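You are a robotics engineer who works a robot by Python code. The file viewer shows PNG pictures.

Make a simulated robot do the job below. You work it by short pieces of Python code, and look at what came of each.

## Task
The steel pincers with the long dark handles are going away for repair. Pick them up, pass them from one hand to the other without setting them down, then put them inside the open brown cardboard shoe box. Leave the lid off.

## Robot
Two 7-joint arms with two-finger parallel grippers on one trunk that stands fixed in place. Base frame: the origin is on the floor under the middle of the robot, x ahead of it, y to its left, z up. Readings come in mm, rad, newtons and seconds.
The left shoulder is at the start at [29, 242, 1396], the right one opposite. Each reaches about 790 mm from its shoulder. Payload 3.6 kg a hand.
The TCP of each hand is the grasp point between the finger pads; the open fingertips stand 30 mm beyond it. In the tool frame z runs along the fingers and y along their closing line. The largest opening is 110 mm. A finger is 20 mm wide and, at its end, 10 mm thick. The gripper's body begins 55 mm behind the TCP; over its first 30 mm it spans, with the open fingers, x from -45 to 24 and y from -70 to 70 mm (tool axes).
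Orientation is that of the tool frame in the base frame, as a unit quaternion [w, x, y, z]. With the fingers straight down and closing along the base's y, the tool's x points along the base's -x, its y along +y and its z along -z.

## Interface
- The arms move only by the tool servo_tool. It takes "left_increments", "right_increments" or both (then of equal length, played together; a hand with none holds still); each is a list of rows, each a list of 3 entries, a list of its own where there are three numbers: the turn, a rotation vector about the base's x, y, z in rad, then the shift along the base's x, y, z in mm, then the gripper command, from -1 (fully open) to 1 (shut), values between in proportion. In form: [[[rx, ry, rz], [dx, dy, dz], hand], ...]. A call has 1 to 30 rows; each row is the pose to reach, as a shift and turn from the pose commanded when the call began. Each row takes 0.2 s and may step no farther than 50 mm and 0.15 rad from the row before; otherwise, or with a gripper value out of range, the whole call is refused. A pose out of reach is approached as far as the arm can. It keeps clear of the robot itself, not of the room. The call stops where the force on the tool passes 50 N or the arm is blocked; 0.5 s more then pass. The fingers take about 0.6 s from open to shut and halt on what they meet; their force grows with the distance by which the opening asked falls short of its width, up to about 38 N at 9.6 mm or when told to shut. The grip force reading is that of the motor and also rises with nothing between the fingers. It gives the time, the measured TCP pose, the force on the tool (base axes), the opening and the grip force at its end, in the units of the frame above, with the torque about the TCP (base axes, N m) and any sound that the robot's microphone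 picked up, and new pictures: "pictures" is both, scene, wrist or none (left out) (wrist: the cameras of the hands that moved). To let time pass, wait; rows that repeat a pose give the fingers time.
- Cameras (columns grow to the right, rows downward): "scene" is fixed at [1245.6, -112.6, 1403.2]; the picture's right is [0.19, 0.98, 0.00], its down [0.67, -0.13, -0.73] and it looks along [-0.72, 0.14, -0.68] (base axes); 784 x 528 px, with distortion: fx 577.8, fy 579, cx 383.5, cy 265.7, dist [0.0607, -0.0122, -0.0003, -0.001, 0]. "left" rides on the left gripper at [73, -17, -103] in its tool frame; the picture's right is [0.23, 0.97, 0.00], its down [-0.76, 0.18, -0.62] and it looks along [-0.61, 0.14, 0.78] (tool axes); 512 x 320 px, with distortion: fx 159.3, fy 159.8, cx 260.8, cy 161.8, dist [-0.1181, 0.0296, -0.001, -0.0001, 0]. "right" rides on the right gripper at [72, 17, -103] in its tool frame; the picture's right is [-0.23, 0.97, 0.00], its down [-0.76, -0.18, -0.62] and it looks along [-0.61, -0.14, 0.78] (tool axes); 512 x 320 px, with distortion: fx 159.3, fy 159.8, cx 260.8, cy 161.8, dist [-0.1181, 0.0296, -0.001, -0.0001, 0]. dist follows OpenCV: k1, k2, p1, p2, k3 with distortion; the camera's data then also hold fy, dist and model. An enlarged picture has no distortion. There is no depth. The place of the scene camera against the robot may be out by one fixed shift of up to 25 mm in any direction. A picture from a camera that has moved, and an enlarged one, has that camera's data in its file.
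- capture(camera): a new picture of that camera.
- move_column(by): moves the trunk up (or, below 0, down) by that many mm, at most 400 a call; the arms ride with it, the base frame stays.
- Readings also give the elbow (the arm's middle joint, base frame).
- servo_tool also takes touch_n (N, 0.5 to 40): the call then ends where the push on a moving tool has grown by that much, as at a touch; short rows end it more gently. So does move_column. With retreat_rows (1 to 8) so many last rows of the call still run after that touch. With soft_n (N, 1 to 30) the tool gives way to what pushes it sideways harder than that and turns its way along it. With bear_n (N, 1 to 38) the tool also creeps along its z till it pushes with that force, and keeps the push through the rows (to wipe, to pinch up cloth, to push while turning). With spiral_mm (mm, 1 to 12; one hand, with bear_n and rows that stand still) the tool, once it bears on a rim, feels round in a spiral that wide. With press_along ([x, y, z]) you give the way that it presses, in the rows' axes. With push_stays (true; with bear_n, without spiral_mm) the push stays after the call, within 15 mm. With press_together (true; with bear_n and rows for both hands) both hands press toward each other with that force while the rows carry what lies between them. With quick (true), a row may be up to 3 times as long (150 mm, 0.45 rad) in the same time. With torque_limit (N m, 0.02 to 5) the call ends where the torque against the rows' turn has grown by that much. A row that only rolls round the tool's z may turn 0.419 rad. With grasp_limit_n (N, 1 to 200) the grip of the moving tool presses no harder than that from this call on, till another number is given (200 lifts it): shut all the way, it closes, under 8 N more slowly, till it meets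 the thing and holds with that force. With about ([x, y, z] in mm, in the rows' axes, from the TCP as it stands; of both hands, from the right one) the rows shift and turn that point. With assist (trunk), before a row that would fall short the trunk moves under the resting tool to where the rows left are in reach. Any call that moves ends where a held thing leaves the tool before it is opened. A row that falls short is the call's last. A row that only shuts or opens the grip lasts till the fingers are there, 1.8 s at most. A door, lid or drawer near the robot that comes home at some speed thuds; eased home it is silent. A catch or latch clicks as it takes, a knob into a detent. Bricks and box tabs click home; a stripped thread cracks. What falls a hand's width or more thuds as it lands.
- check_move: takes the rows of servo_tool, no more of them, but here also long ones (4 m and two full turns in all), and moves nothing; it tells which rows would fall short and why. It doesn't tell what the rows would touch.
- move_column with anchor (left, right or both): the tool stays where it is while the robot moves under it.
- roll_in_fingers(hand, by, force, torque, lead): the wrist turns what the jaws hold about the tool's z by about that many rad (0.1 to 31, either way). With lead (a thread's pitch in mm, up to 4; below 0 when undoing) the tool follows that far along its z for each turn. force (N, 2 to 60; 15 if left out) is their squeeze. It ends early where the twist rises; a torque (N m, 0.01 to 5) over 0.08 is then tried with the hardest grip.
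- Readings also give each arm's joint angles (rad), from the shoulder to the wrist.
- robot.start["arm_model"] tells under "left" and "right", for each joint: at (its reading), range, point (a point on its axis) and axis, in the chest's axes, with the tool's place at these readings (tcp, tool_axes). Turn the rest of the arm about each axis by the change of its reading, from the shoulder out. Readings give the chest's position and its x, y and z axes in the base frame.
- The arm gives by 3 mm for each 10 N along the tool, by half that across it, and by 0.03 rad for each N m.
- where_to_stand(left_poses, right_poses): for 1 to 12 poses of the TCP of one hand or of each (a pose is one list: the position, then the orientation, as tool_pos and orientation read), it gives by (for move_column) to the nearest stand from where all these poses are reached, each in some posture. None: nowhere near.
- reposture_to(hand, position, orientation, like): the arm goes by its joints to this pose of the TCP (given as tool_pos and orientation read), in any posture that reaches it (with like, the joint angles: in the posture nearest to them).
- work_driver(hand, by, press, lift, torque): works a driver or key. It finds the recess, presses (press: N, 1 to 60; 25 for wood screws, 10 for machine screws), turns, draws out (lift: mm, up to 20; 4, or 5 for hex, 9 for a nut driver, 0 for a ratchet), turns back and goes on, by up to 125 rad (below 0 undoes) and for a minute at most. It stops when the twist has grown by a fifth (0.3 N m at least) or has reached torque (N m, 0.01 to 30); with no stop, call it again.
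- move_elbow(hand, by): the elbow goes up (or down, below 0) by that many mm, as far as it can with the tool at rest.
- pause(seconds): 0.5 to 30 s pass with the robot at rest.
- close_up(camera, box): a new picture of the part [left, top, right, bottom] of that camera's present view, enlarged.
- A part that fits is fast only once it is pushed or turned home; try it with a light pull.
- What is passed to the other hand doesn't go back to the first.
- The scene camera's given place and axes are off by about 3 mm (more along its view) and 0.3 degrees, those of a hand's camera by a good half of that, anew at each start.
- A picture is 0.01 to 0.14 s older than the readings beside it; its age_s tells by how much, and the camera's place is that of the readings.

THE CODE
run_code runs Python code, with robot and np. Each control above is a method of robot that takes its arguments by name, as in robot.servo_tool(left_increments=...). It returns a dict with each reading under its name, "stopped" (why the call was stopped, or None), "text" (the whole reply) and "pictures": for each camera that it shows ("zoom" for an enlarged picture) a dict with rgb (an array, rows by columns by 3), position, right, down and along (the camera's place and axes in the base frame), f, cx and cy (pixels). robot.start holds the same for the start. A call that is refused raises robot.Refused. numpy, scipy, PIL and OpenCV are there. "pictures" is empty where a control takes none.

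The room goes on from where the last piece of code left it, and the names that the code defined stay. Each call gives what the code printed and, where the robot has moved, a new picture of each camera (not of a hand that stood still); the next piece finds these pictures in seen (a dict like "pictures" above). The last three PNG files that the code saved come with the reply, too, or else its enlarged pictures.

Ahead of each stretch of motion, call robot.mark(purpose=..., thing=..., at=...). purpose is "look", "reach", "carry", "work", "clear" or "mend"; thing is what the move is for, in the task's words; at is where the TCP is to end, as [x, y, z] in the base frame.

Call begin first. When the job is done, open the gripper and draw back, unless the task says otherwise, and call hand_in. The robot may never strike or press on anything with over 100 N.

Request:
begin()

```text
The code runs in /workdir/runs/start0.
time_s: 0.0
left_tool_pos: [453.9, 199.6, 1019.3]
left_orientation: [-0.001, 0.0, 1.0, -0.001]
left_force: [-0.2, 0.7, -0.7]
left_wrist_torque: [0.0, 0.02, -0.01]
left_width: 110.0
left_finger_force: 0.0
left_joint angles: [0.613, 0.41, -0.66, 1.571, 1.491, -2.274, 1.44]
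left_elbow: [207.6, 350.6, 1163.8]
right_tool_pos: [524.7, -209.6, 1100.4]
right_orientation: [-0.001, -0.001, 1.0, 0.001]
right_force: [-0.9, -0.9, 0.1]
right_wrist_torque: [-0.03, 0.03, 0.02]
right_width: 110.1
right_finger_force: 0.0
right_joint angles: [0.747, -0.08, -0.002, 1.337, 1.778, 2.861, 1.869]
right_elbow: [255.4, -214.8, 1182.2]
trunk travel left (down, up): [-509.0, 254.0]
chest position: [8.8, 0.4, 1395.4]
chest axes: [[0.9997, 0.0, -0.0253], [0.0, 1.0, 0.0], [0.0253, 0.0, 0.9997]]
at 0 s; pictures: scene, right, left
```

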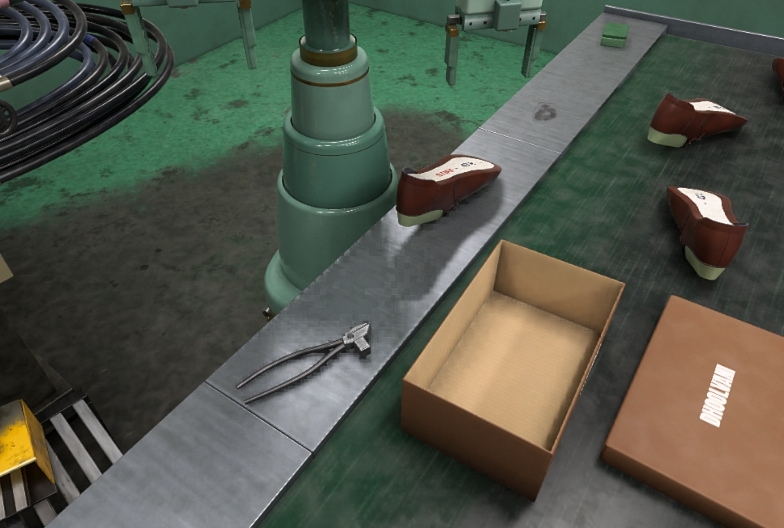

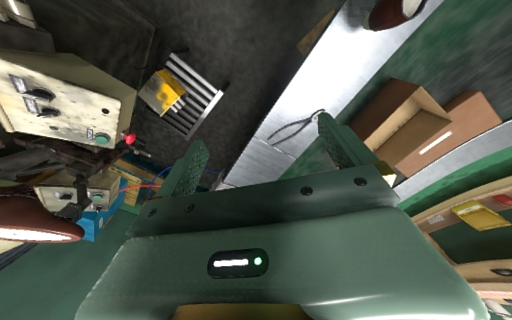

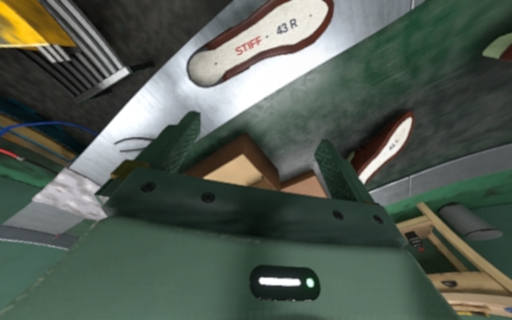

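```python
import json
print(robot.start.keys())
for k,v in robot.start.items():
    if k not in ('pictures',): print(k, v)
for c,p in robot.start['pictures'].items():
    print(c,{k:v for k,v in p.items() if k!='rgb'})
z1=robot.close_up(camera='scene',box=[220,290,400,420])
z2=robot.close_up(camera='right',box=[250,90,350,160])
z3=robot.close_up(camera='scene',box=[380,220,660,510])
for z in (z1,z2,z3):
    p=z['pictures']['zoom']; print({k:v for k,v in p.items() if k!='rgb'},p['rgb'].shape)
```

```text
dict_keys(['stopped', 'text', 'time_s', 'left_tool_pos', 'left_orientation', 'left_force', 'left_wrist_torque', 'left_width', 'left_finger_force', 'left_joint angles', 'left_elbow', 'right_tool_pos', 'right_orientation', 'right_force', 'right_wrist_torque', 'right_width', 'right_finger_force', 'right_joint angles', 'right_elbow', 'trunk travel left (down, up)', 'chest position', 'chest axes', 'pictures', 'arm_model'])
stopped None
text time_s: 0.0
left_tool_pos: [453.9, 199.6, 1019.3]
left_orientation: [-0.001, 0.0, 1.0, -0.001]
left_force: [-0.2, 0.7, -0.7]
left_wrist_torque: [0.0, 0.02, -0.01]
left_width: 110.0
left_finger_force: 0.0
left_joint angles: [0.613, 0.41, -0.66, 1.571, 1.491, -2.274, 1.44]
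left_elbow: [207.6, 350.6, 1163.8]
right_tool_pos: [524.7, -209.6, 1100.4]
right_orientation: [-0.001, -0.001, 1.0, 0.001]
right_force: [-0.9, -0.9, 0.1]
right_wrist_torque: [-0.03, 0.03, 0.02]
right_width: 110.1
right_finger_force: 0.0
right_joint angles: [0.747, -0.08, -0.002, 1.337, 1.778, 2.861, 1.869]
right_elbow: [255.4, -214.8, 1182.2]
trunk travel left (down, up): [-509.0, 254.0]
chest position: [8.8, 0.4, 1395.4]
chest axes: [[0.9997, 0.0, -0.0253], [0.0, 1.0, 0.0], [0.0253, 0.0, 0.9997]]
time_s 0.0
left_tool_pos [453.9, 199.6, 1019.3]
left_orientation [-0.001, 0.0, 1.0, -0.001]
left_force [-0.2, 0.7, -0.7]
left_wrist_torque [0.0, 0.02, -0.01]
left_width 110.0
left_finger_force 0.0
left_joint angles [0.613, 0.41, -0.66, 1.571, 1.491, -2.274, 1.44]
left_elbow [207.6, 350.6, 1163.8]
right_tool_pos [524.7, -209.6, 1100.4]
right_orientation [-0.001, -0.001, 1.0, 0.001]
right_force [-0.9, -0.9, 0.1]
right_wrist_torque [-0.03, 0.03, 0.02]
right_width 110.1
right_finger_force 0.0
right_joint angles [0.747, -0.08, -0.002, 1.337, 1.778, 2.861, 1.869]
right_elbow [255.4, -214.8, 1182.2]
trunk travel left (down, up) [-509.0, 254.0]
chest position [8.8, 0.4, 1395.4]
chest axes [[0.9997, 0.0, -0.0253], [0.0, 1.0, 0.0], [0.0253, 0.0, 0.9997]]
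arm_model {'left': {'at': [0.61209, 0.41033, -0.65921, 1.5701, 1.49138, -2.27416, 1.44007], 'range': [[-1.15192, 2.96706], [-0.40143, 2.56563], [-2.56563, 2.56563], [0.03491, 2.51327], [-2.86234, 2.86234], [-2.86234, 2.86234], [-3.00197, 3.00197]], 'point': [[19.4, 173.6, 0.3], [19.4, 241.7, 0.3], [68.7, 279.0, -70.0], [206.8, 349.8, -226.4], [294.7, 309.7, -224.9], [449.0, 199.7, -175.1], [450.3, 199.8, -230.1]], 'axis': [[0.0, -1.0, 0.0], [0.8182, 0.0, 0.5749], [-0.5271, -0.399, 0.7503], [-0.3198, -0.7248, -0.6102], [-0.7876, 0.5613, -0.254], [-0.8705, -0.1138, 0.4788], [-0.0247, -0.0005, 0.9997]], 'slides': [False, False, False, False, False, False, False], 'tcp': [453.7, 199.8, -365.1], 'tool_axes': [[-0.9997, -0.0009, -0.0247], [-0.0009, 1.0, 0.0005], [0.0247, 0.0005, -0.9997]]}, 'right': {'at': [0.74665, -0.08098, -0.00105, 1.33622, 1.77919, 2.86007, 1.86907], 'range': [[-1.15192, 2.96706], [-0.40143, 2.56563], [-2.56563, 2.56563], [0.03491, 2.51327], [-2.86234, 2.86234], [-2.86234, 2.86234], [-3.00197, 3.00197]], 'point': [[19.4, -173.7, 0.2], [19.4, -241.8, 0.2], [82.8, -234.2, -68.2], [252.1, -216.5, -208.1], [346.6, -212.4, -188.2], [517.1, -208.5, -92.1], [518.4, -208.5, -147.0]], 'axis': [[0.0, -1.0, 0.0], [-0.7337, 0.0, -0.6795], [0.6772, 0.0809, -0.7313], [0.0558, -0.9967, -0.0586], [0.8709, 0.0198, 0.491], [0.8392, 0.2549, -0.4803], [0.0238, 0.0002, -0.9997]], 'slides': [False, False, False, False, False, False, False], 'tcp': [521.6, -208.4, -282.0], 'tool_axes': [[-0.9997, -0.0004, -0.0238], [-0.0004, 1.0, 0.0002], [0.0238, 0.0002, -0.9997]]}}
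scene {'position': array([1245.6, -112.6, 1403.2]), 'right': array([0.1876, 0.9823, 0.    ]), 'down': array([ 0.6704, -0.128 , -0.7309]), 'along': array([-0.7179,  0.1371, -0.6825]), 'f': 577.8, 'cx': 383.5, 'cy': 265.7, 'fy': 579.0, 'dist': array([ 0.0607, -0.0122, -0.0003, -0.001 ,  0.    ]), 'model': 'radial', 'age_s': 0.106}
right {'position': array([ 452.7, -191.5, 1203.7]), 'right': array([ 2.272e-01,  9.738e-01, -5.000e-04]), 'down': array([ 0.7628, -0.1777,  0.6218]), 'along': array([ 0.6054, -0.1416, -0.7832]), 'f': 159.3, 'cx': 260.8, 'cy': 161.8, 'fy': 159.8, 'dist': array([-1.181e-01,  2.960e-02, -1.000e-03, -1.000e-04,  0.000e+00]), 'model': 'radial', 'age_s': 0.11}
left {'position': array([ 382.4,  182.2, 1122.6]), 'right': array([-0.2287,  0.9734,  0.001 ]), 'down': array([0.7615, 0.1783, 0.6232]), 'along': array([ 0.6065,  0.1433, -0.782 ]), 'f': 159.3, 'cx': 260.8, 'cy': 161.8, 'fy': 159.8, 'dist': array([-1.181e-01,  2.960e-02, -1.000e-03, -1.000e-04,  0.000e+00]), 'model': 'radial', 'age_s': 0.094}
{'position': array([1245.6, -112.6, 1403.2]), 'right': array([0.1876, 0.9823, 0.    ]), 'down': array([ 0.6704, -0.128 , -0.7309]), 'along': array([-0.7179,  0.1371, -0.6825]), 'f': 2356.3, 'cx': 689.8, 'cy': -98.5, 'age_s': 0.106} (527, 784, 3)
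{'position': array([ 452.7, -191.5, 1203.7]), 'right': array([ 2.272e-01,  9.738e-01, -5.000e-04]), 'down': array([ 0.7628, -0.1777,  0.6218]), 'along': array([ 0.6054, -0.1416, -0.7832]), 'f': 687.8, 'cx': 75.4, 'cy': 327.5, 'age_s': 0.11} (320, 512, 3)
{'position': array([1245.6, -112.6, 1403.2]), 'right': array([0.1876, 0.9823, 0.    ]), 'down': array([ 0.6704, -0.128 , -0.7309]), 'along': array([-0.7179,  0.1371, -0.6825]), 'f': 1060.6, 'cx': 144.3, 'cy': 83.6, 'age_s': 0.106} (527, 784, 3)
at 0 s; pictures: 002_zoom.png, 003_zoom.png, 004_zoom.png
```

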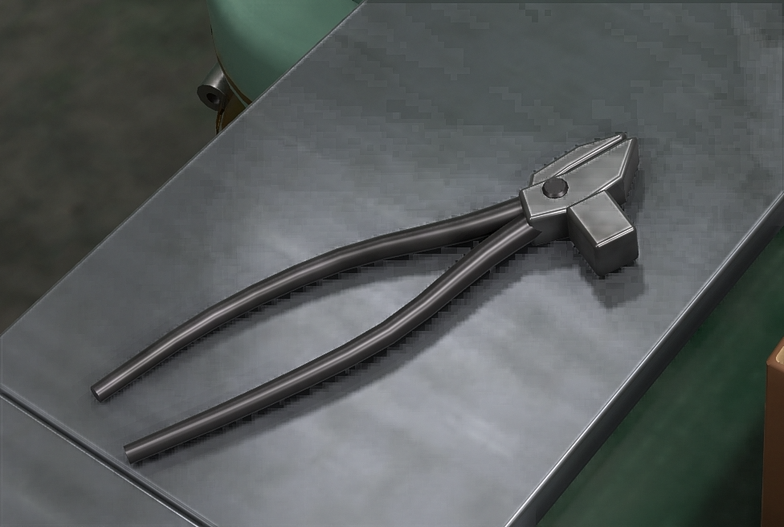

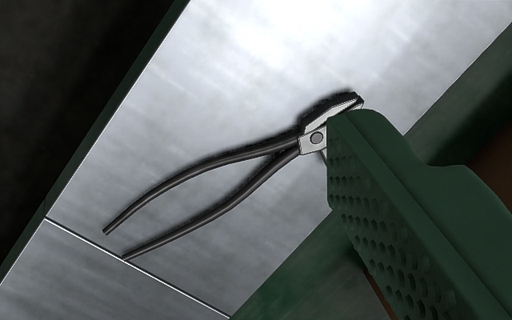

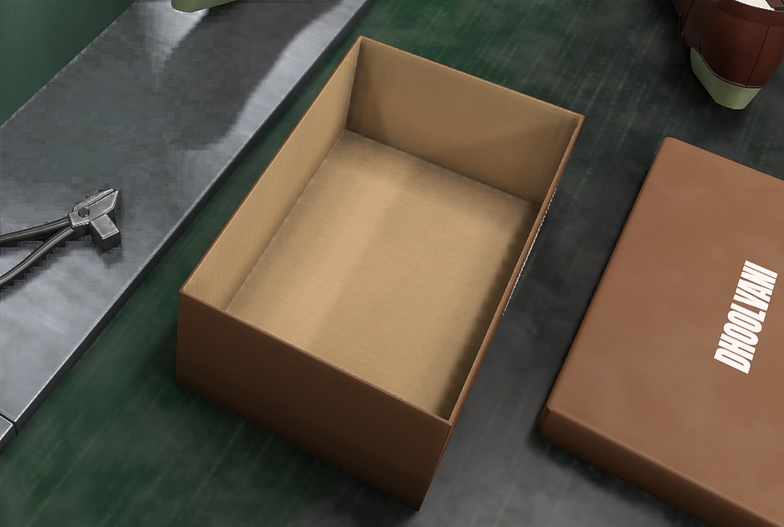

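```python
import cv2
from PIL import Image
from scipy.spatial.transform import Rotation as R
def ray(p,u,v):
    if 'dist' in p and p.get('dist') is not None:
        K=np.array([[p['f'],0,p['cx']],[0,p.get('fy',p['f']),p['cy']],[0,0,1]])
        x,y=cv2.undistortPointsIter(np.array([[[u,v]]],float),K,np.array(p['dist']),None,None,(3,100,1e-9))[0,0]
    else:
        x=(u-p['cx'])/p['f']; y=(v-p['cy'])/p['f']
    d=np.array(p['along'])+x*np.array(p['right'])+y*np.array(p['down'])
    return np.array(p['position'],float),d/np.linalg.norm(d)
def tri(*rays):
    A=np.zeros((3,3));b=np.zeros(3)
    for o,d in rays:
        M=np.eye(3)-np.outer(d,d);A+=M;b+=M@o
    X=np.linalg.solve(A,b)
    return X,[np.linalg.norm(np.cross(X-o,d)) for o,d in rays]
def onz(r,z):
    o,d=r; return o+d*(z-o[2])/d[2]
def proj(p,X):
    d=np.array(X,float)-p['position']
    c=np.array([d@p['right'],d@p['down'],d@p['along']])
    K=np.array([[p['f'],0,p['cx']],[0,p.get('fy',p['f']),p['cy']],[0,0,1]])
    return cv2.projectPoints(c[None],np.zeros(3),np.zeros(3),K,np.array(p.get('dist',np.zeros(5)),float))[0][0,0]
np.set_printoptions(precision=1,suppress=True)
Z1=z1['pictures']['zoom'];Z2=z2['pictures']['zoom'];Z3=z3['pictures']['zoom']
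for n,a,b in [('pivot',(555,187),(317,138)),('tipA',(97,393),(106,231)),('tipB',(129,454),(124,257)),('jaw',(624,135),(361,99)),('seamL',(0,393),(45,218))]:
    print(n,*tri(ray(Z1,*a),ray(Z2,*b)))
za=robot.close_up(camera='scene',box=[430,0,560,95])
zb=robot.close_up(camera='scene',box=[110,0,270,95])
zc=robot.close_up(camera='right',box=[340,60,510,190])
```

```text
pivot [686.  -62.3 734.5] [np.float64(6.471896088971517), np.float64(6.471896088971499)]
tipA [ 734.4 -228.3  720.7] [np.float64(3.893294459686373), np.float64(3.89329445968632)]
tipB [ 761.8 -218.2  720.9] [np.float64(4.36782844804617), np.float64(4.367828448046106)]
jaw [664.7 -32.4 733. ] [np.float64(5.914736333142748), np.float64(5.914736333142753)]
seamL [ 717.7 -269.7  708.2] [np.float64(9.452415041888806), np.float64(9.452415041888699)]
at 0 s; pictures: 005_zoom.png, 006_zoom.png, 007_zoom.png
```

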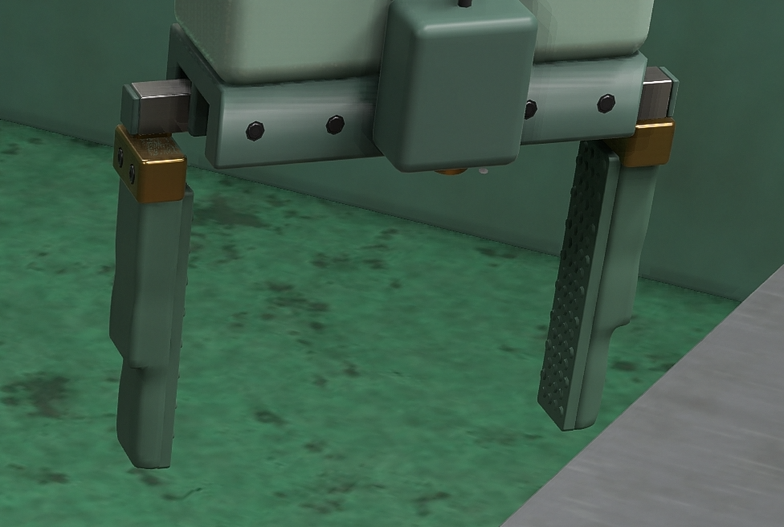

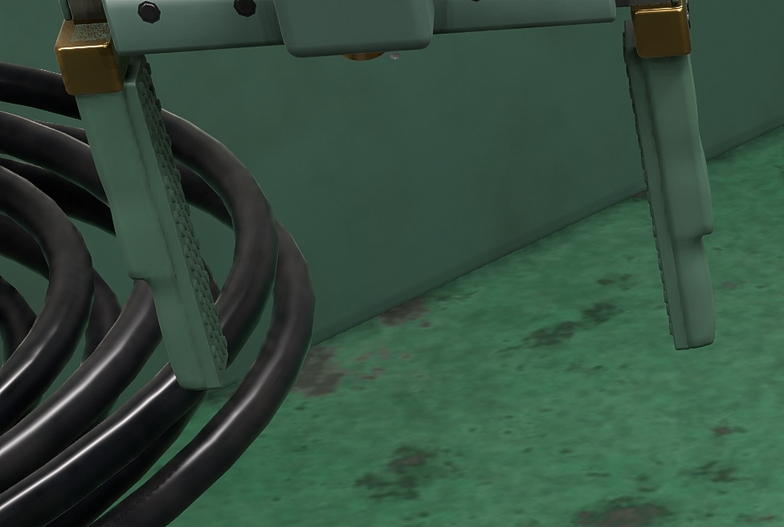

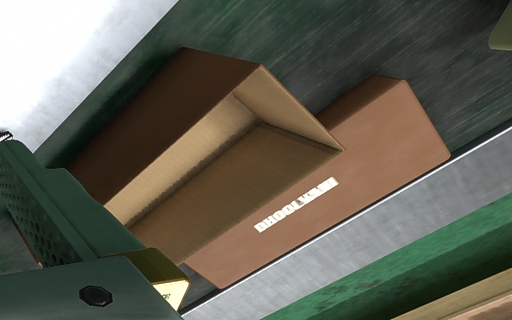

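```python
ZA=za['pictures']['zoom'];ZB=zb['pictures']['zoom'];ZC=zc['pictures']['zoom']
obs=[(ZA,(170,467),(463.9,144.6,989.3)),(ZA,(563,430),(463.9,254.6,989.3)),(ZA,(538,403),(443.9,254.6,989.3)),
     (ZB,(221,386),(534.7,-264.6,1070.4)),(ZB,(675,349),(534.7,-154.6,1070.4))]
for p,uv,X in obs: print(uv,proj(p,X))
rays=[]
for p,uv,X in obs:
    o,d=ray(p,*uv); rays.append((np.array(X),-d))
C,res=tri(*rays); print(C,C-ZA['position'],res)
# joint fit with pincers correspondences
from scipy.optimize import least_squares
pairs=[(Z1,(555,187),Z2,(317,138)),(Z1,(97,393),Z2,(106,231)),(Z1,(129,454),Z2,(124,257)),
 (Z3,(361,37),ZC,(261,64)),(Z3,(584,116),ZC,(343,150))]
def f(s):
    r=[]
    for p,uv,X in obs:
        o,d=ray(p,*uv); r+=list(np.cross(np.array(X)-o-s,d))
    for p,a,q,b in pairs:
        o,d=ray(p,*a);o2,d2=ray(q,*b);n=np.cross(d,d2);n/=np.linalg.norm(n); r.append((o+s-o2)@n)
    return r
sol=least_squares(f,np.zeros(3));S=sol.x;print(S,sol.fun)
def sray(p,u,v):
    o,d=ray(p,u,v);return o+S,d
for p,a,q,b in pairs: print(*tri(sray(p,*a),ray(q,*b)))
```

```text
(170, 467) [161.5 534.5]
(563, 430) [549.5 499. ]
(538, 403) [523.6 466.3]
(221, 386) [202.9 457.4]
(675, 349) [653.2 419.5]
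[1259.3 -119.2 1391.1] [ 13.7  -6.6 -12.1] [np.float64(1.3678501507851943), np.float64(0.845365129508581), np.float64(0.7491665993066107), np.float64(0.5766286617781856), np.float64(0.9437428173269737)]
[ 15.6  -8.1 -12. ] [-1.2 -0.6  1.9 -0.1 -0.   0.3 -0.4 -1.1 -0.1 -0.8 -1.   2.2 -0.2 -0.9
  0.6 -0.8 -0.2 -0.9 -1.3 -3.7]
[695.  -63.9 716.7] [np.float64(0.3759069133604901), np.float64(0.37590691336048426)]
[ 745.5 -233.6  702.5] [np.float64(0.11216721909295163), np.float64(0.11216721909295006)]
[ 773.6 -223.3  703.4] [np.float64(0.47366126447336737), np.float64(0.47366126447325385)]
[617.1 190.8 799.8] [np.float64(0.6688663007316296), np.float64(0.6688663007315698)]
[744.1 329.4 801.2] [np.float64(1.8582285731816763), np.float64(1.8582285731814754)]
at 0 s; pictures: none, as the robot has not moved
```

```python
rim=[onz(sray(Z3,*uv),800) for uv in [(361,37),(584,116),(451,423),(180,292)]]
for r in rim: print(r)
print([np.linalg.norm(rim[i]-rim[(i+1)%4]) for i in range(4)], np.mean(rim,0))
for uv,r in [((177,384),rim[3]),((419,512),rim[2]),((346,129),rim[0])]:
    print(tri(sray(Z3,*uv),(r,np.array([0,0,1.]))))
print('seam',tri(sray(Z1,0,393),ray(Z2,45,218)))
zd=robot.close_up(camera='scene',box=[320,305,400,370])
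ze=robot.close_up(camera='right',box=[260,100,335,150])
zf=robot.close_up(camera='left',box=[95,115,185,175])
```

```text
[616.7 191.5 800. ]
[741.5 332.6 800. ]
[971.5 124.6 800. ]
[846.2 -16.9 800. ]
[np.float64(188.37362432334237), np.float64(310.140821722806), np.float64(188.96465572216422), np.float64(310.0410028371602)] [794.  157.9 800. ]
(array([846.3, -16.7, 684.6]), [np.float64(0.20375403830501887), np.float64(0.2037540383050461)])
(array([971.9, 125.1, 682.5]), [np.float64(0.6786155765072075), np.float64(0.6786155765071434)])
(array([617.1, 192.2, 688.1]), [np.float64(0.8361380855820858), np.float64(0.8361380855820864)])
seam (array([ 728.3, -276.2,  689.2]), [np.float64(6.384869513809709), np.float64(6.3848695138098135)])
at 0 s; pictures: 008_zoom.png, 009_zoom.png, 010_zoom.png
```

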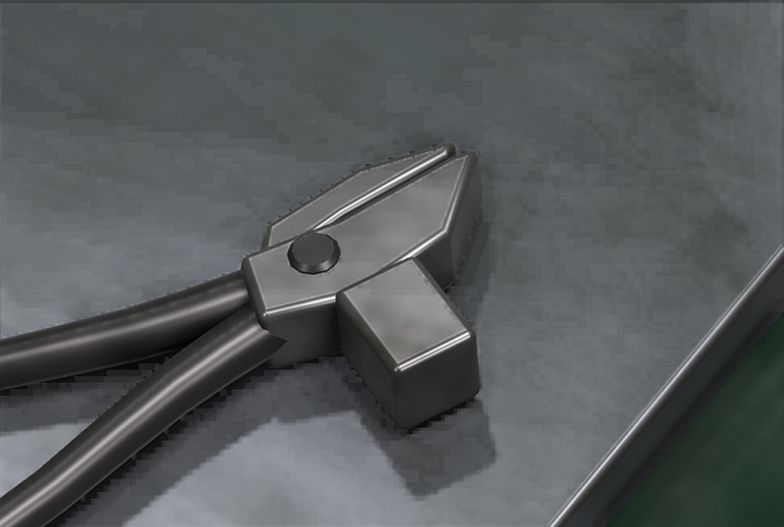

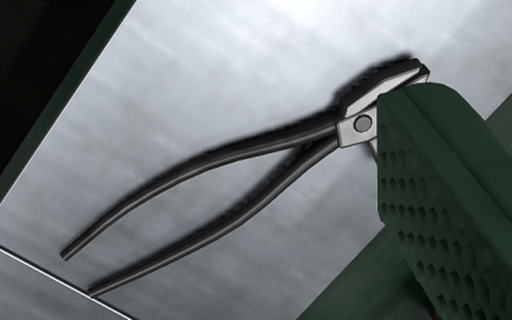

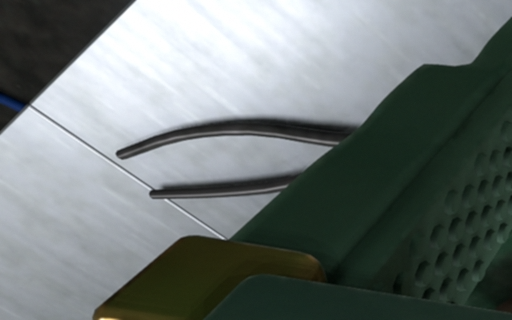

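```python
ZD=zd['pictures']['zoom'];ZE=ze['pictures']['zoom'];ZF=zf['pictures']['zoom']
zg=robot.close_up(camera='scene',box=[190,350,330,470]);ZG=zg['pictures']['zoom']
print('tipA',tri(sray(Z1,97,393),ray(ZE,65,257),ray(ZF,118,154)))
print('tipB',tri(sray(Z1,129,454),ray(ZE,89,294),ray(ZF,151,194)))
print('pivot',tri(sray(ZD,314,250),ray(ZE,363,123)))
print('seamL',tri(ray(Z2,45,218),ray(ZF,31,105)))
def topview(p,z,x0,x1,y0,y1,s=4,shift=np.zeros(3)):
    xs=np.arange(x0,x1,1/s);ys=np.arange(y0,y1,1/s)
    X,Y=np.meshgrid(xs,ys,indexing='ij')  # rows x, cols y
    P=np.stack([X,Y,np.full_like(X,z)],-1)-p['position']-shift
    w=P@p['along'];x=P@p['right']/w;y=P@p['down']/w
    if 'dist' in p:
        k1,k2,p1,p2,k3=p['dist'];r2=x*x+y*y;g=1+k1*r2+k2*r2*r2
        x,y=x*g+2*p1*x*y+p2*(r2+2*x*x),y*g+p1*(r2+2*y*y)+2*p2*x*y
    u=x*p['f']+p['cx'];v=y*p.get('fy',p['f'])+p['cy']
    im=cv2.remap(np.ascontiguousarray(p['rgb']),u.astype('f4'),v.astype('f4'),cv2.INTER_LINEAR)
    for gx in range(int(np.ceil(x0/20))*20,int(x1),20):
        cv2.line(im,(0,int((gx-x0)*s)),(12,int((gx-x0)*s)),(255,255,0));cv2.putText(im,str(gx),(14,int((gx-x0)*s)+4),0,.4,(255,255,0))
    for gy in range(int(np.ceil(y0/20))*20,int(y1),20):
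        cv2.line(im,(int((gy-y0)*s),0),(int((gy-y0)*s),12),(255,255,0));cv2.putText(im,str(gy),(int((gy-y0)*s)-12,24),0,.4,(255,255,0))
    return im
Image.fromarray(topview(Z1,706,650,800,-260,-10,shift=S)).save('top1.png')
Image.fromarray(ZG['rgb']).save('zg.png')
```

```text
tipA (array([ 744.9, -234.7,  704. ]), [np.float64(1.896064296775185), np.float64(1.0076085744534158), np.float64(2.686139462878632)])
tipB (array([ 773.3, -224.6,  704.9]), [np.float64(2.2776834521010065), np.float64(0.4339819463600255), np.float64(2.1292878850526993)])
pivot (array([694.6, -63.9, 716.4]), [np.float64(0.5429394419377175), np.float64(0.5429394419376825)])
seamL (array([ 722. , -281.1,  699.7]), [np.float64(1.3613661754276107), np.float64(1.3613661754277955)])
at 0 s; pictures: top1.png, zg.png
```

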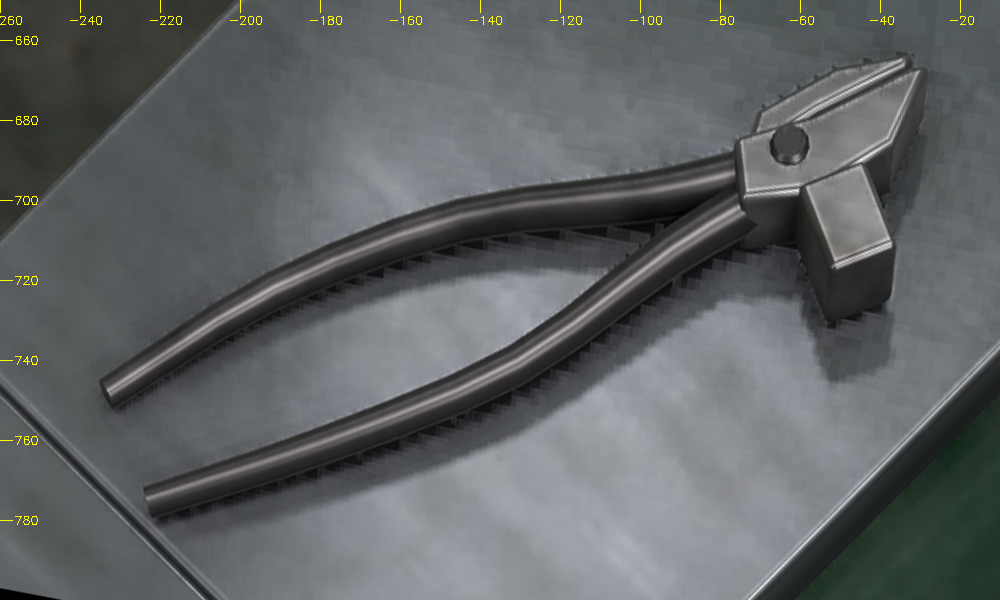

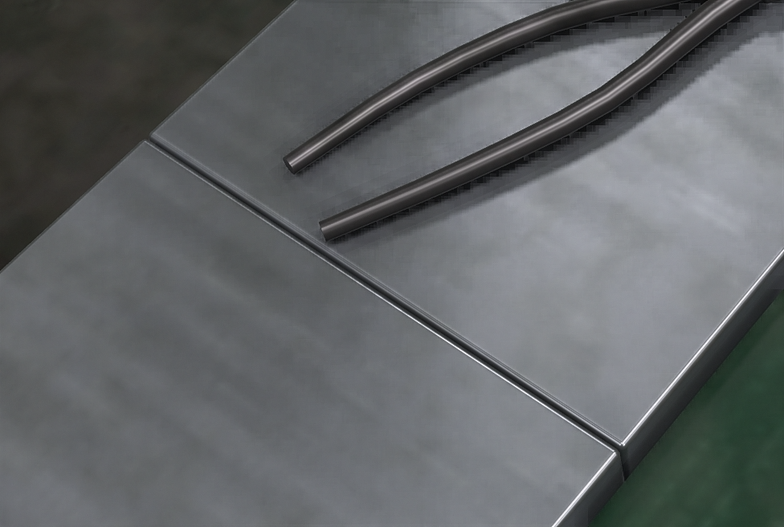

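```python
piv=np.array([694.6,-63.9,0]); tipm=np.array([759.5,-228.5,0])
ax=(tipm-piv)/np.linalg.norm(tipm-piv)   # pivot -> handle ends
nx=np.array([-ax[1],ax[0],0])
print(ax*1000,nx*1000,np.degrees(np.arctan2(ax[1],ax[0])))
def rect(p,org,e1,e2,a0,a1,b0,b1,s=4,shift=np.zeros(3)):
    A,B=np.meshgrid(np.arange(a0,a1,1/s),np.arange(b0,b1,1/s))
    P=org+A[...,None]*e1+B[...,None]*e2-p['position']-shift
    w=P@p['along'];x=P@p['right']/w;y=P@p['down']/w
    if 'dist' in p:
        k1,k2,p1,p2,k3=p['dist'];r2=x*x+y*y;g=1+k1*r2+k2*r2*r2
        x,y=x*g+2*p1*x*y+p2*(r2+2*x*x),y*g+p1*(r2+2*y*y)+2*p2*x*y
    u=x*p['f']+p['cx'];v=y*p.get('fy',p['f'])+p['cy']
    im=cv2.remap(np.ascontiguousarray(p['rgb']),u.astype('f4'),v.astype('f4'),cv2.INTER_LINEAR)
    ov=im.copy()
    for g in range(int(np.ceil(a0/20))*20,int(a1),20):
        cv2.line(ov,(int((g-a0)*s),0),(int((g-a0)*s),im.shape[0]),(255,255,0));cv2.putText(im,str(g),(int((g-a0)*s)+2,12),0,.4,(255,255,0))
    for g in range(int(np.ceil(b0/10))*10,int(b1),10):
        cv2.line(ov,(0,int((g-b0)*s)),(im.shape[1],int((g-b0)*s)),(255,255,0));cv2.putText(im,str(g),(2,int((g-b0)*s)-2),0,.4,(255,255,0))
    return cv2.addWeighted(im,.75,ov,.25,0)
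a=rect(Z1,piv+[0,0,705.5],ax,nx,-55,195,-45,50,shift=S)
b=rect(ZE,piv+[0,0,705.5],ax,nx,-55,195,-45,50)
Image.fromarray(np.vstack([a,b])).save('ax.png')
def quat(xa,za):
    xa=np.array(xa,float);za=np.array(za,float);za/=np.linalg.norm(za);xa-=za*(xa@za);xa/=np.linalg.norm(xa)
    q=R.from_matrix(np.stack([xa,np.cross(za,xa),za],1)).as_quat();return [float(q[3]),*map(float,q[:3])]
bl=(rim[3]-rim[0]);bl/=np.linalg.norm(bl);print(bl*1000)
g=piv+ax*70+[0,0,730]
for sgn in (1,-1):
    print('pick',sgn,robot.where_to_stand(right_poses=[[list(g),quat(sgn*ax,[0,0,-1])]])['text'])
    print('place',sgn,robot.where_to_stand(left_poses=[[[780,170,720],quat(sgn*bl,[0,0,-1])]])['text'])
```

```text
[ 366.8 -930.3    0. ] [930.3 366.8   0. ] -68.48121853584398
[ 740.4 -672.2    0. ]
Traceback (most recent call last):
  File "code6", line 30, in <module>
    print('pick',sgn,robot.where_to_stand(right_poses=[[list(g),quat(sgn*ax,[0,0,-1])]])['text'])
                     ~~~~~~~~~~~~~~~~~~~~^^^^^^^^^^^^^^^^^^^^^^^^^^^^^^^^^^^^^^^^^^^^^^^
Refused: a pose must be a list of 7 entries
at 0 s; pictures: ax.png
```

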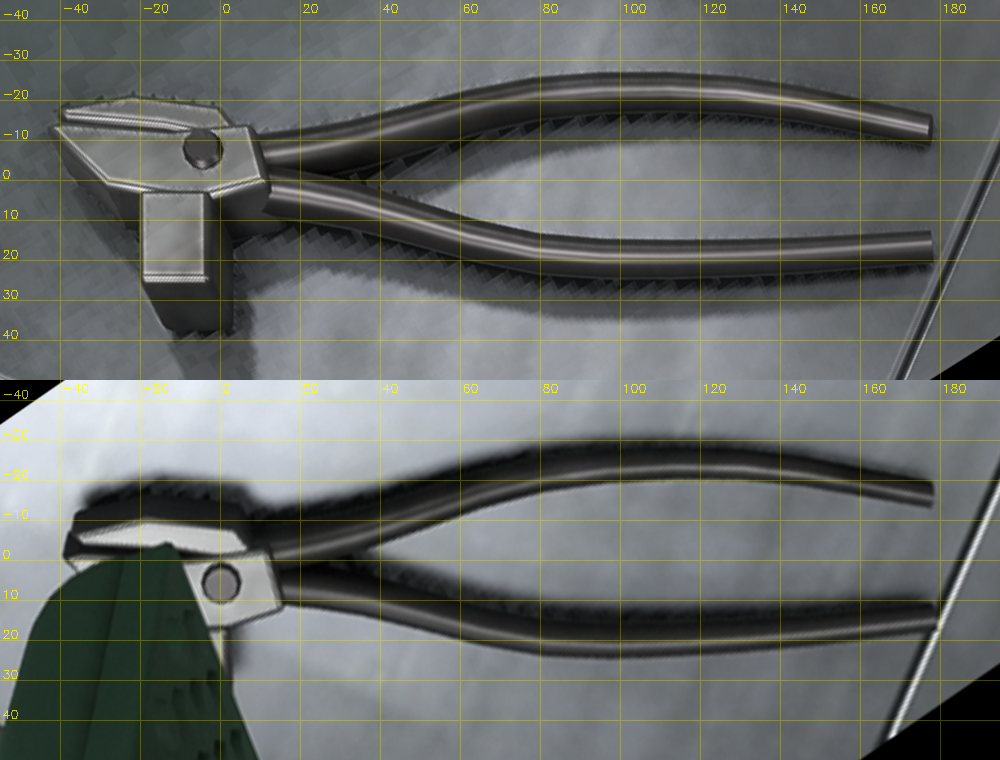

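```python
g=piv+ax*90+[0,0,730]
for sgn in (1,-1):
    print('pick',sgn,robot.where_to_stand(right_poses=[list(map(float,g))+quat(sgn*ax,[0,0,-1])]))
    print('place',sgn,robot.where_to_stand(left_poses=[[770,180,720]+quat(sgn*bl,[0,0,-1])]))
    print('place2',sgn,robot.where_to_stand(left_poses=[[810,145,720]+quat(sgn*bl,[0,0,-1])]))
```

```text
pick 1 {'stopped': None, 'text': 'by: -500.0', 'by': -500.0, 'pictures': {}}
place 1 {'stopped': None, 'text': 'by: None', 'by': None, 'pictures': {}}
place2 1 {'stopped': None, 'text': 'by: None', 'by': None, 'pictures': {}}
pick -1 {'stopped': None, 'text': 'by: -500.0', 'by': -500.0, 'pictures': {}}
place -1 {'stopped': None, 'text': 'by: None', 'by': None, 'pictures': {}}
place2 -1 {'stopped': None, 'text': 'by: None', 'by': None, 'pictures': {}}
at 0 s; pictures: scene
```

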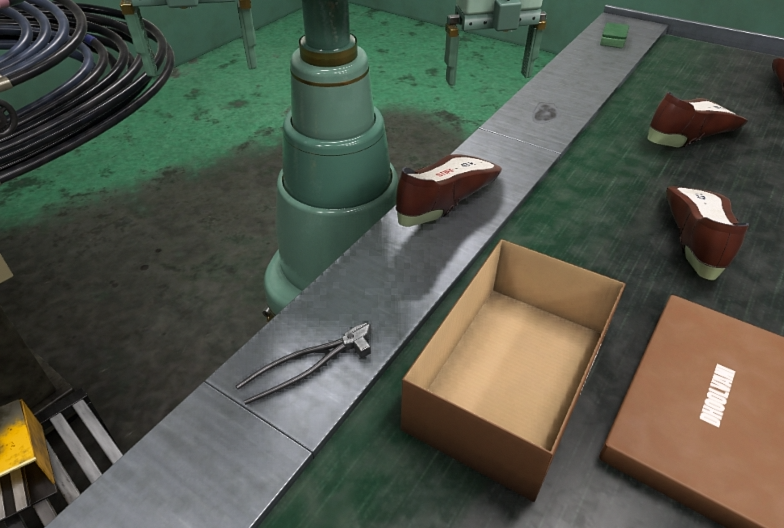

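```python
import time
bc=np.mean(rim,0); bw=np.array([-bl[1],bl[0],0])
print(bc,bw*1000)
t0=time.time()
for s in (-100,-75,-50,-25,0):
  for tilt in (0,10,20,30):
    out=[]
    for sgn in (1,-1):
        p=bc+bl*s; p[2]=718
        t=np.radians(tilt); za_=np.array([0,0,-1.])*np.cos(t)+bl*np.sin(t)
        out.append(robot.where_to_stand(left_poses=[list(map(float,p))+quat(sgn*bl,za_)])['by'])
    print(s,p,tilt,out)
print(time.time()-t0)
```

```text
[794.  157.9 800. ] [672.2 740.4   0. ]
-100 [719.9 225.1 718. ] 0 [-500.0, -500.0]
-100 [719.9 225.1 718. ] 10 [-500.0, -500.0]
-100 [719.9 225.1 718. ] 20 [-500.0, -500.0]
-100 [719.9 225.1 718. ] 30 [-500.0, -500.0]
-75 [738.4 208.3 718. ] 0 [-500.0, -500.0]
-75 [738.4 208.3 718. ] 10 [-500.0, -500.0]
-75 [738.4 208.3 718. ] 20 [-500.0, -500.0]
-75 [738.4 208.3 718. ] 30 [-500.0, -500.0]
-50 [757.  191.5 718. ] 0 [-500.0, -500.0]
-50 [757.  191.5 718. ] 10 [-500.0, -500.0]
-50 [757.  191.5 718. ] 20 [-500.0, -500.0]
-50 [757.  191.5 718. ] 30 [-500.0, -500.0]
-25 [775.5 174.7 718. ] 0 [None, None]
-25 [775.5 174.7 718. ] 10 [-500.0, -500.0]
-25 [775.5 174.7 718. ] 20 [-500.0, -500.0]
-25 [775.5 174.7 718. ] 30 [-500.0, -500.0]
0 [794.  157.9 718. ] 0 [None, None]
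0 [794.  157.9 718. ] 10 [None, None]
0 [794.  157.9 718. ] 20 [-500.0, -500.0]
0 [794.  157.9 718. ] 30 [-500.0, -500.0]
7.383612155914307
at 0 s; pictures: scene
```

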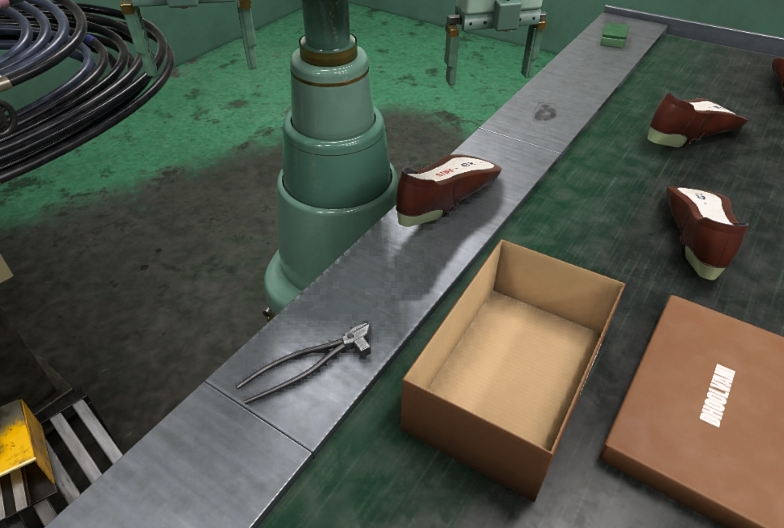

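```python
AM=robot.start['arm_model']
def fk(side,q,cp,cR):
    m=AM[side];Rm=np.eye(3);t=np.zeros(3);pts=[];axs=[]
    for i in range(7):
        a=np.array(m['axis'][i],float);a/=np.linalg.norm(a);p=np.array(m['point'][i],float)
        pts.append(cp+cR@(Rm@p+t));axs.append(cR@Rm@a)
        Ri=R.from_rotvec(a*(q[i]-m['at'][i])).as_matrix()
        t=Rm@(p-Ri@p)+t;Rm=Rm@Ri
    return cp+cR@(Rm@np.array(m['tcp'])+t),cR@Rm@np.array(m['tool_axes']).T,np.array(pts),np.array(axs)
def chest(r): return np.array(r['chest position']),np.array(r['chest axes']).T
cp,cR=chest(robot.start)
for s in ('left','right'):
    p,Rm,pts,_=fk(s,robot.start[s+'_joint angles'],cp,cR);print(p,pts[3],pts[5]);print(Rm.round(2))
# probe: tool horizontal forward, wrist at (x,242,z)
for z in (1300,1100,900,700,500):
    out=[]
    for x in (500,560,600,640,680,720,750,780):
        out.append(robot.where_to_stand(left_poses=[[x+190,242,z]+quat([0,0,1],[1,0,0])])['by'])
    print(z,out)
# shoe and strip
SC=robot.start['pictures']['scene'];LC=robot.start['pictures']['left']
print('heel top',tri(sray(SC,402,172),ray(LC,189,75)))
for uv in [(206,381),(481,128),(604,12),(312,452),(562,152),(667,27)]: print(uv,onz(sray(SC,*uv),699))
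for uv in [(400,224),(440,215),(500,175)]: print('shoe',onz(sray(SC,*uv),699))
```

```text
[ 453.4  199.8 1019.4] [ 210.   350.1 1164. ] [ 453.2  199.7 1209.4]
[[-1.  0.  0.]
 [ 0.  1.  0.]
 [-0.  0. -1.]]
[ 523.3 -208.4 1100.7] [ 255.6 -216.4 1181. ] [ 523.4 -208.2 1290.6]
[[-1.  0. -0.]
 [ 0.  1. -0.]
 [ 0. -0. -1.]]
1300 [0.0, -200.0, -200.0, None, None, None, None, None]
1100 [-200.0, -300.0, -400.0, -500.0, -500.0, -500.0, None, None]
900 [-300.0, -400.0, -400.0, -500.0, -500.0, -500.0, -500.0, None]
700 [-400.0, -500.0, -500.0, -500.0, -500.0, -500.0, None, None]
500 [-500.0, -500.0, -500.0, None, None, None, None, None]
heel top (array([451.9,  70.2, 832.2]), [np.float64(4.253861059404785), np.float64(4.253861059404839)])
(206, 381) [ 723.3 -277.6  699. ]
(481, 128) [113.2 330.9 699. ]
(604, 12) [-499.6  934.1  699. ]
(312, 452) [ 863.2 -139.2  699. ]
(562, 152) [247.3 473.3 699. ]
(667, 27) [-343.2 1060.   699. ]
shoe [425.1  70.9 699. ]
shoe [412.7 152.7 699. ]
shoe [305.5 311.  699. ]
at 0 s; pictures: scene
```

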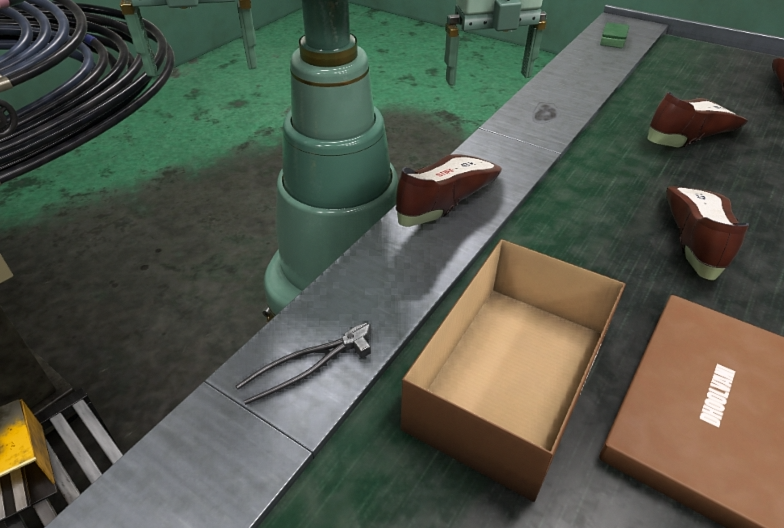

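```python
zs=robot.close_up(camera='scene',box=[385,140,515,230]);ZS=zs['pictures']['zoom']
zl=robot.close_up(camera='left',box=[175,0,350,105]);ZL=zl['pictures']['zoom']
zr=robot.close_up(camera='right',box=[345,0,445,62]);ZR=zr['pictures']['zoom']
```

```text
at 0 s; pictures: 101_zoom.png, 102_zoom.png, 103_zoom.png
```

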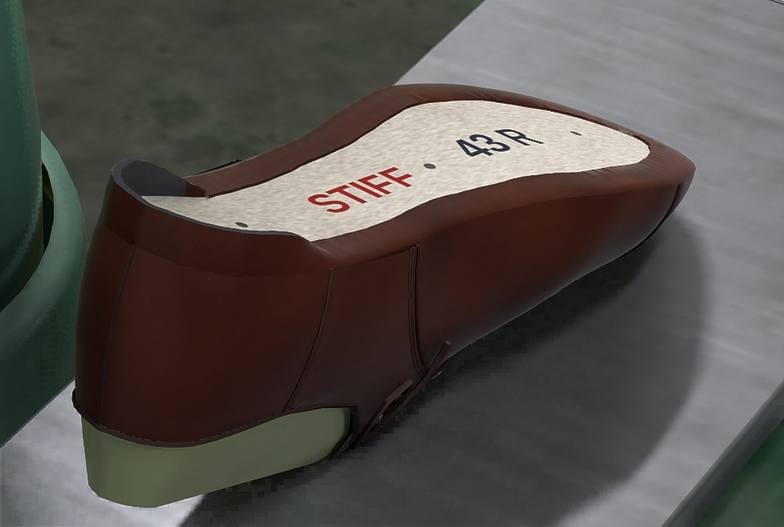

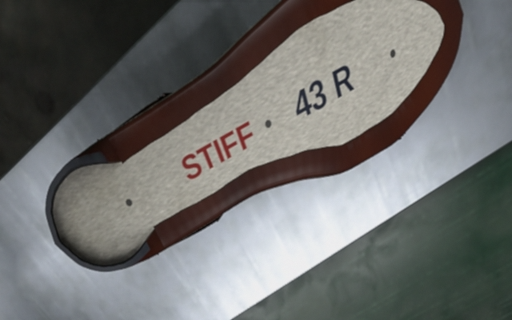

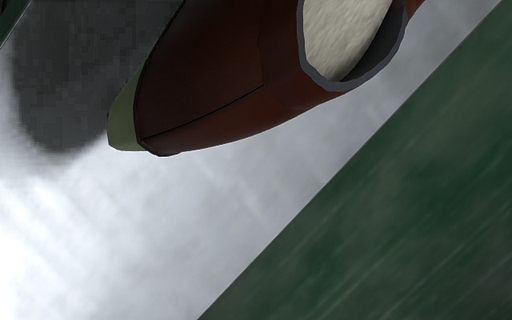

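```python
for a,b in [((241,224),(129,203)),((429,166),(268,124)),((575,133),(392,53)),((694,168),(461,5))]:
    print(tri(sray(ZS,*a),ray(ZL,*b)))
def Rq(q): return R.from_quat([q[1],q[2],q[3],q[0]])
def Rxz(xa,za): return Rq(quat(xa,za))
def rows_to(cur_p,cur_R,poses,grips):
    return [[list(map(float,(Rr*cur_R.inv()).as_rotvec())),list(map(float,np.array(p)-cur_p)),float(g)] for (p,Rr),g in zip(poses,grips)]
st=robot.start
Lp=np.array(st['left_tool_pos']);LR=Rq(st['left_orientation'])
Rp=np.array(st['right_tool_pos']);RR=Rq(st['right_orientation'])
r=robot.check_move(left_increments=rows_to(Lp,LR,[([540,100,1050],Rxz([-1,0,0],[0,-1,0]))],[0]));print(r)
r=robot.check_move(right_increments=rows_to(Rp,RR,[([560,-190,1100],Rxz(-ax,[0,0,-1]))],[0]));print(r)
r=robot.check_move(right_increments=rows_to(Rp,RR,[([560,-190,1100],Rxz(ax,[0,0,-1]))],[0]));print(r)
```

```text
(array([432. , 111.6, 801.9]), [np.float64(0.15536155715729946), np.float64(0.1553615571573201)])
(array([371.4, 191. , 773.4]), [np.float64(0.5526808054172817), np.float64(0.5526808054174185)])
(array([317.3, 261.6, 743.1]), [np.float64(0.70083100036945), np.float64(0.7008310003694418)])
(array([277.9, 316.7, 695. ]), [np.float64(7.542823603022659), np.float64(7.542823603022607)])
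{'stopped': None, 'text': 'left hand would fall short: row 1 (row 1: the arm is stretched; short by 10.0 mm and 0.105 rad; the last pose is in reach with the trunk moved by -100.0 mm; with assist the robot looks for a place from which the rows are in reach)', 'left hand would fall short': 'row 1 (row 1: the arm is stretched; short by 10.0 mm and 0.105 rad; the last pose is in reach with the trunk moved by -100.0 mm; with assist the robot looks for a place from which the rows are in reach)', 'pictures': {}}
{'stopped': None, 'text': 'right hand would fall short: row 1 (row 1: joint 2, 7 at its end (1 is at the shoulder); short by 7.0 mm and 0.192 rad; another posture of the arm reaches the last pose; with assist the robot looks for a place from which the rows are in reach)', 'right hand would fall short': 'row 1 (row 1: joint 2, 7 at its end (1 is at the shoulder); short by 7.0 mm and 0.192 rad; another posture of the arm reaches the last pose; with assist the robot looks for a place from which the rows are in reach)', 'pictures': {}}
{'stopped': None, 'text': 'every row is in reach', 'every row is in reach': '', 'pictures': {}}
at 0 s; pictures: scene
```

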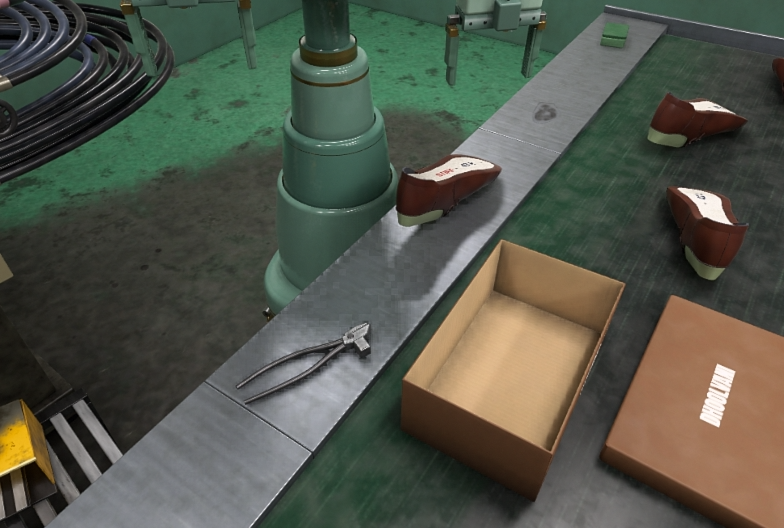

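```python
np.set_printoptions(precision=2,suppress=True,linewidth=160)
def chest_guess(z,th):
    th=np.radians(th);return np.array([348*np.sin(th),0,z]),R.from_rotvec([0,th,0]).as_matrix()
LOW=chest_guess(895,26)
def ik(side,p,Rt,ch,q0,sw=None,lim=True):
    rng=np.array(AM[side]['range']);Rt=Rt.as_matrix()
    def f(q):
        P,Rm,pts,_=fk(side,q,*ch)
        r=list((P-p))+list(200*R.from_matrix(Rm@Rt.T).as_rotvec())
        if sw is not None: r.append(100*(swivel(side,pts)-sw))
        return np.r_[r,0.05*(q-q0)]
    s=least_squares(f,np.clip(q0,rng[:,0]+1e-3,rng[:,1]-1e-3),bounds=(rng[:,0],rng[:,1]) if lim else (-np.inf,np.inf))
    return s.x,np.linalg.norm(s.fun[:6]),fk(side,s.x,*ch)[2]
def swivel(side,pts):
    u=pts[5]-pts[1];u/=np.linalg.norm(u);d=np.array([0,0,-1.]);d-=u*(d@u);d/=np.linalg.norm(d)
    o=np.cross(u,d)*(1 if side=='left' else -1);e=pts[3]-pts[1]
    return np.arctan2(e@o,e@d)
qL=np.array(st['left_joint angles']);qR=np.array(st['right_joint angles'])
print(swivel('left',fk('left',qL,cp,cR)[2]),swivel('right',fk('right',qR,cp,cR)[2]))
def show(n,side,p,Rt,ch,q0,sws=(0.3,0.8,1.3)):
    for sw in sws:
        q,e,pts=ik(side,np.array(p,float),Rt,ch,q0,sw,lim=False);print(n,sw,q,'err%.1f'%e,'elbow',pts[3].round())
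g=piv+ax*90+[0,0,731]
show('pick -a','right',g,Rxz(-ax,[0,0,-1]),LOW,qR-[0,0,0,0,0,1,0])
show('pick +a','right',g,Rxz(ax,[0,0,-1]),LOW,qR-[0,0,0,0,0,1,1])
pl=bc+bl*-52;pl[2]=719
show('place -bl','left',pl,Rxz(-bl,[0,0,-1]),LOW,qL)
show('place +bl','left',pl,Rxz(bl,[0,0,-1]),LOW,qL-[0,0,0,0,0,0,2])
for nm,xa in (('-X',[-1,0,0]),('+X',[1,0,0]),('-Z',[0,0,-1]),('+Z',[0,0,1])):
    show('pass R'+nm,'right',[650,-22,980],Rxz(xa,[0,1,0]),LOW,qR-[0,0,0,0,0,1,0],(0.8,))
    show('pass L'+nm,'left',[620,22,980],Rxz(xa,[0,-1,0]),LOW,qL,(0.8,1.3))
```

```text
0.7163088293431668 -0.06006309923507807
pick -a 0.3 [ 1.68 -0.03 -0.33  0.89  1.7   3.36  2.87] err0.0 elbow [ 472. -222.  806.]
pick -a 0.8 [ 1.79  0.14 -0.79  0.89  1.89  3.75  2.73] err0.0 elbow [ 478. -265.  833.]
pick -a 1.3 [ 1.97  0.24 -1.28  0.89  2.11  4.11  2.58] err0.0 elbow [ 480. -290.  877.]
pick +a 0.3 [ 1.68 -0.03 -0.33  0.89  1.69  3.37 -0.28] err0.0 elbow [ 472. -222.  807.]
pick +a 0.8 [ 1.79  0.14 -0.79  0.89  1.89  3.75 -0.42] err0.0 elbow [ 478. -265.  833.]
pick +a 1.3 [ 1.97  0.24 -1.28  0.89  2.11  4.11 -0.57] err0.0 elbow [ 480. -290.  877.]
place -bl 0.3 [ 1.77  0.01 -0.31  0.64  1.3  -2.5   0.43] err0.0 elbow [479. 236. 835.]
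place -bl 0.8 [ 1.85  0.14 -0.79  0.64  3.12 -3.96  1.88] err0.0 elbow [481. 264. 852.]
place -bl 1.3 [ 1.98  0.21 -1.29  0.64  3.76 -4.19  2.1 ] err0.0 elbow [481. 281. 880.]
place +bl 0.3 [ 1.77  0.01 -0.31  0.64  1.3  -2.49 -2.71] err0.0 elbow [479. 236. 835.]
place +bl 0.8 [ 1.85  0.14 -0.79  0.64  3.12 -3.96 -1.27] err0.0 elbow [481. 264. 852.]
place +bl 1.3 [ 1.98  0.21 -1.29  0.64  3.76 -4.19 -1.04] err0.0 elbow [481. 281. 880.]
pass R-X 0.8 [ 1.71  0.41 -0.69  1.44  2.49  5.09  1.12] err0.0 elbow [ 456. -350.  816.]
pass L-X 0.8 [ 1.65  0.46 -0.67  1.6   2.42 -1.13  1.2 ] err0.0 elbow [447. 363. 804.]
pass L-X 1.3 [ 1.98  0.66 -1.21  1.6   2.92 -0.83  0.74] err0.0 elbow [433. 412. 886.]
pass R+X 0.8 [ 1.71  0.41 -0.69  1.44  4.98  1.19  0.47] err0.0 elbow [ 456. -350.  816.]
pass L+X 0.8 [ 1.65  0.46 -0.67  1.6   4.95 -5.15  6.87] err0.0 elbow [447. 363. 804.]
pass L+X 1.3 [ 1.98  0.66 -1.21  1.6   5.62 -5.45  6.59] err0.0 elbow [433. 412. 886.]
pass R-Z 0.8 [ 1.71  0.41 -0.69  1.44  2.49  5.09 -0.45] err0.0 elbow [ 456. -350.  816.]
pass L-Z 0.8 [ 1.65  0.46 -0.67  1.6   2.42 -1.13 -0.37] err0.0 elbow [447. 363. 804.]
pass L-Z 1.3 [ 1.98  0.66 -1.21  1.6   2.92 -0.83 -0.83] err0.0 elbow [433. 412. 886.]
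pass R+Z 0.8 [ 1.71  0.41 -0.69  1.44  2.49  5.09  2.69] err0.0 elbow [ 456. -350.  816.]
pass L+Z 0.8 [ 1.65  0.46 -0.67  1.6   4.95 -5.15  5.3 ] err0.0 elbow [447. 363. 804.]
pass L+Z 1.3 [ 1.98  0.66 -1.21  1.6   5.62 -5.45  5.02] err0.0 elbow [433. 412. 886.]
at 0 s; pictures: none, as the robot has not moved
```

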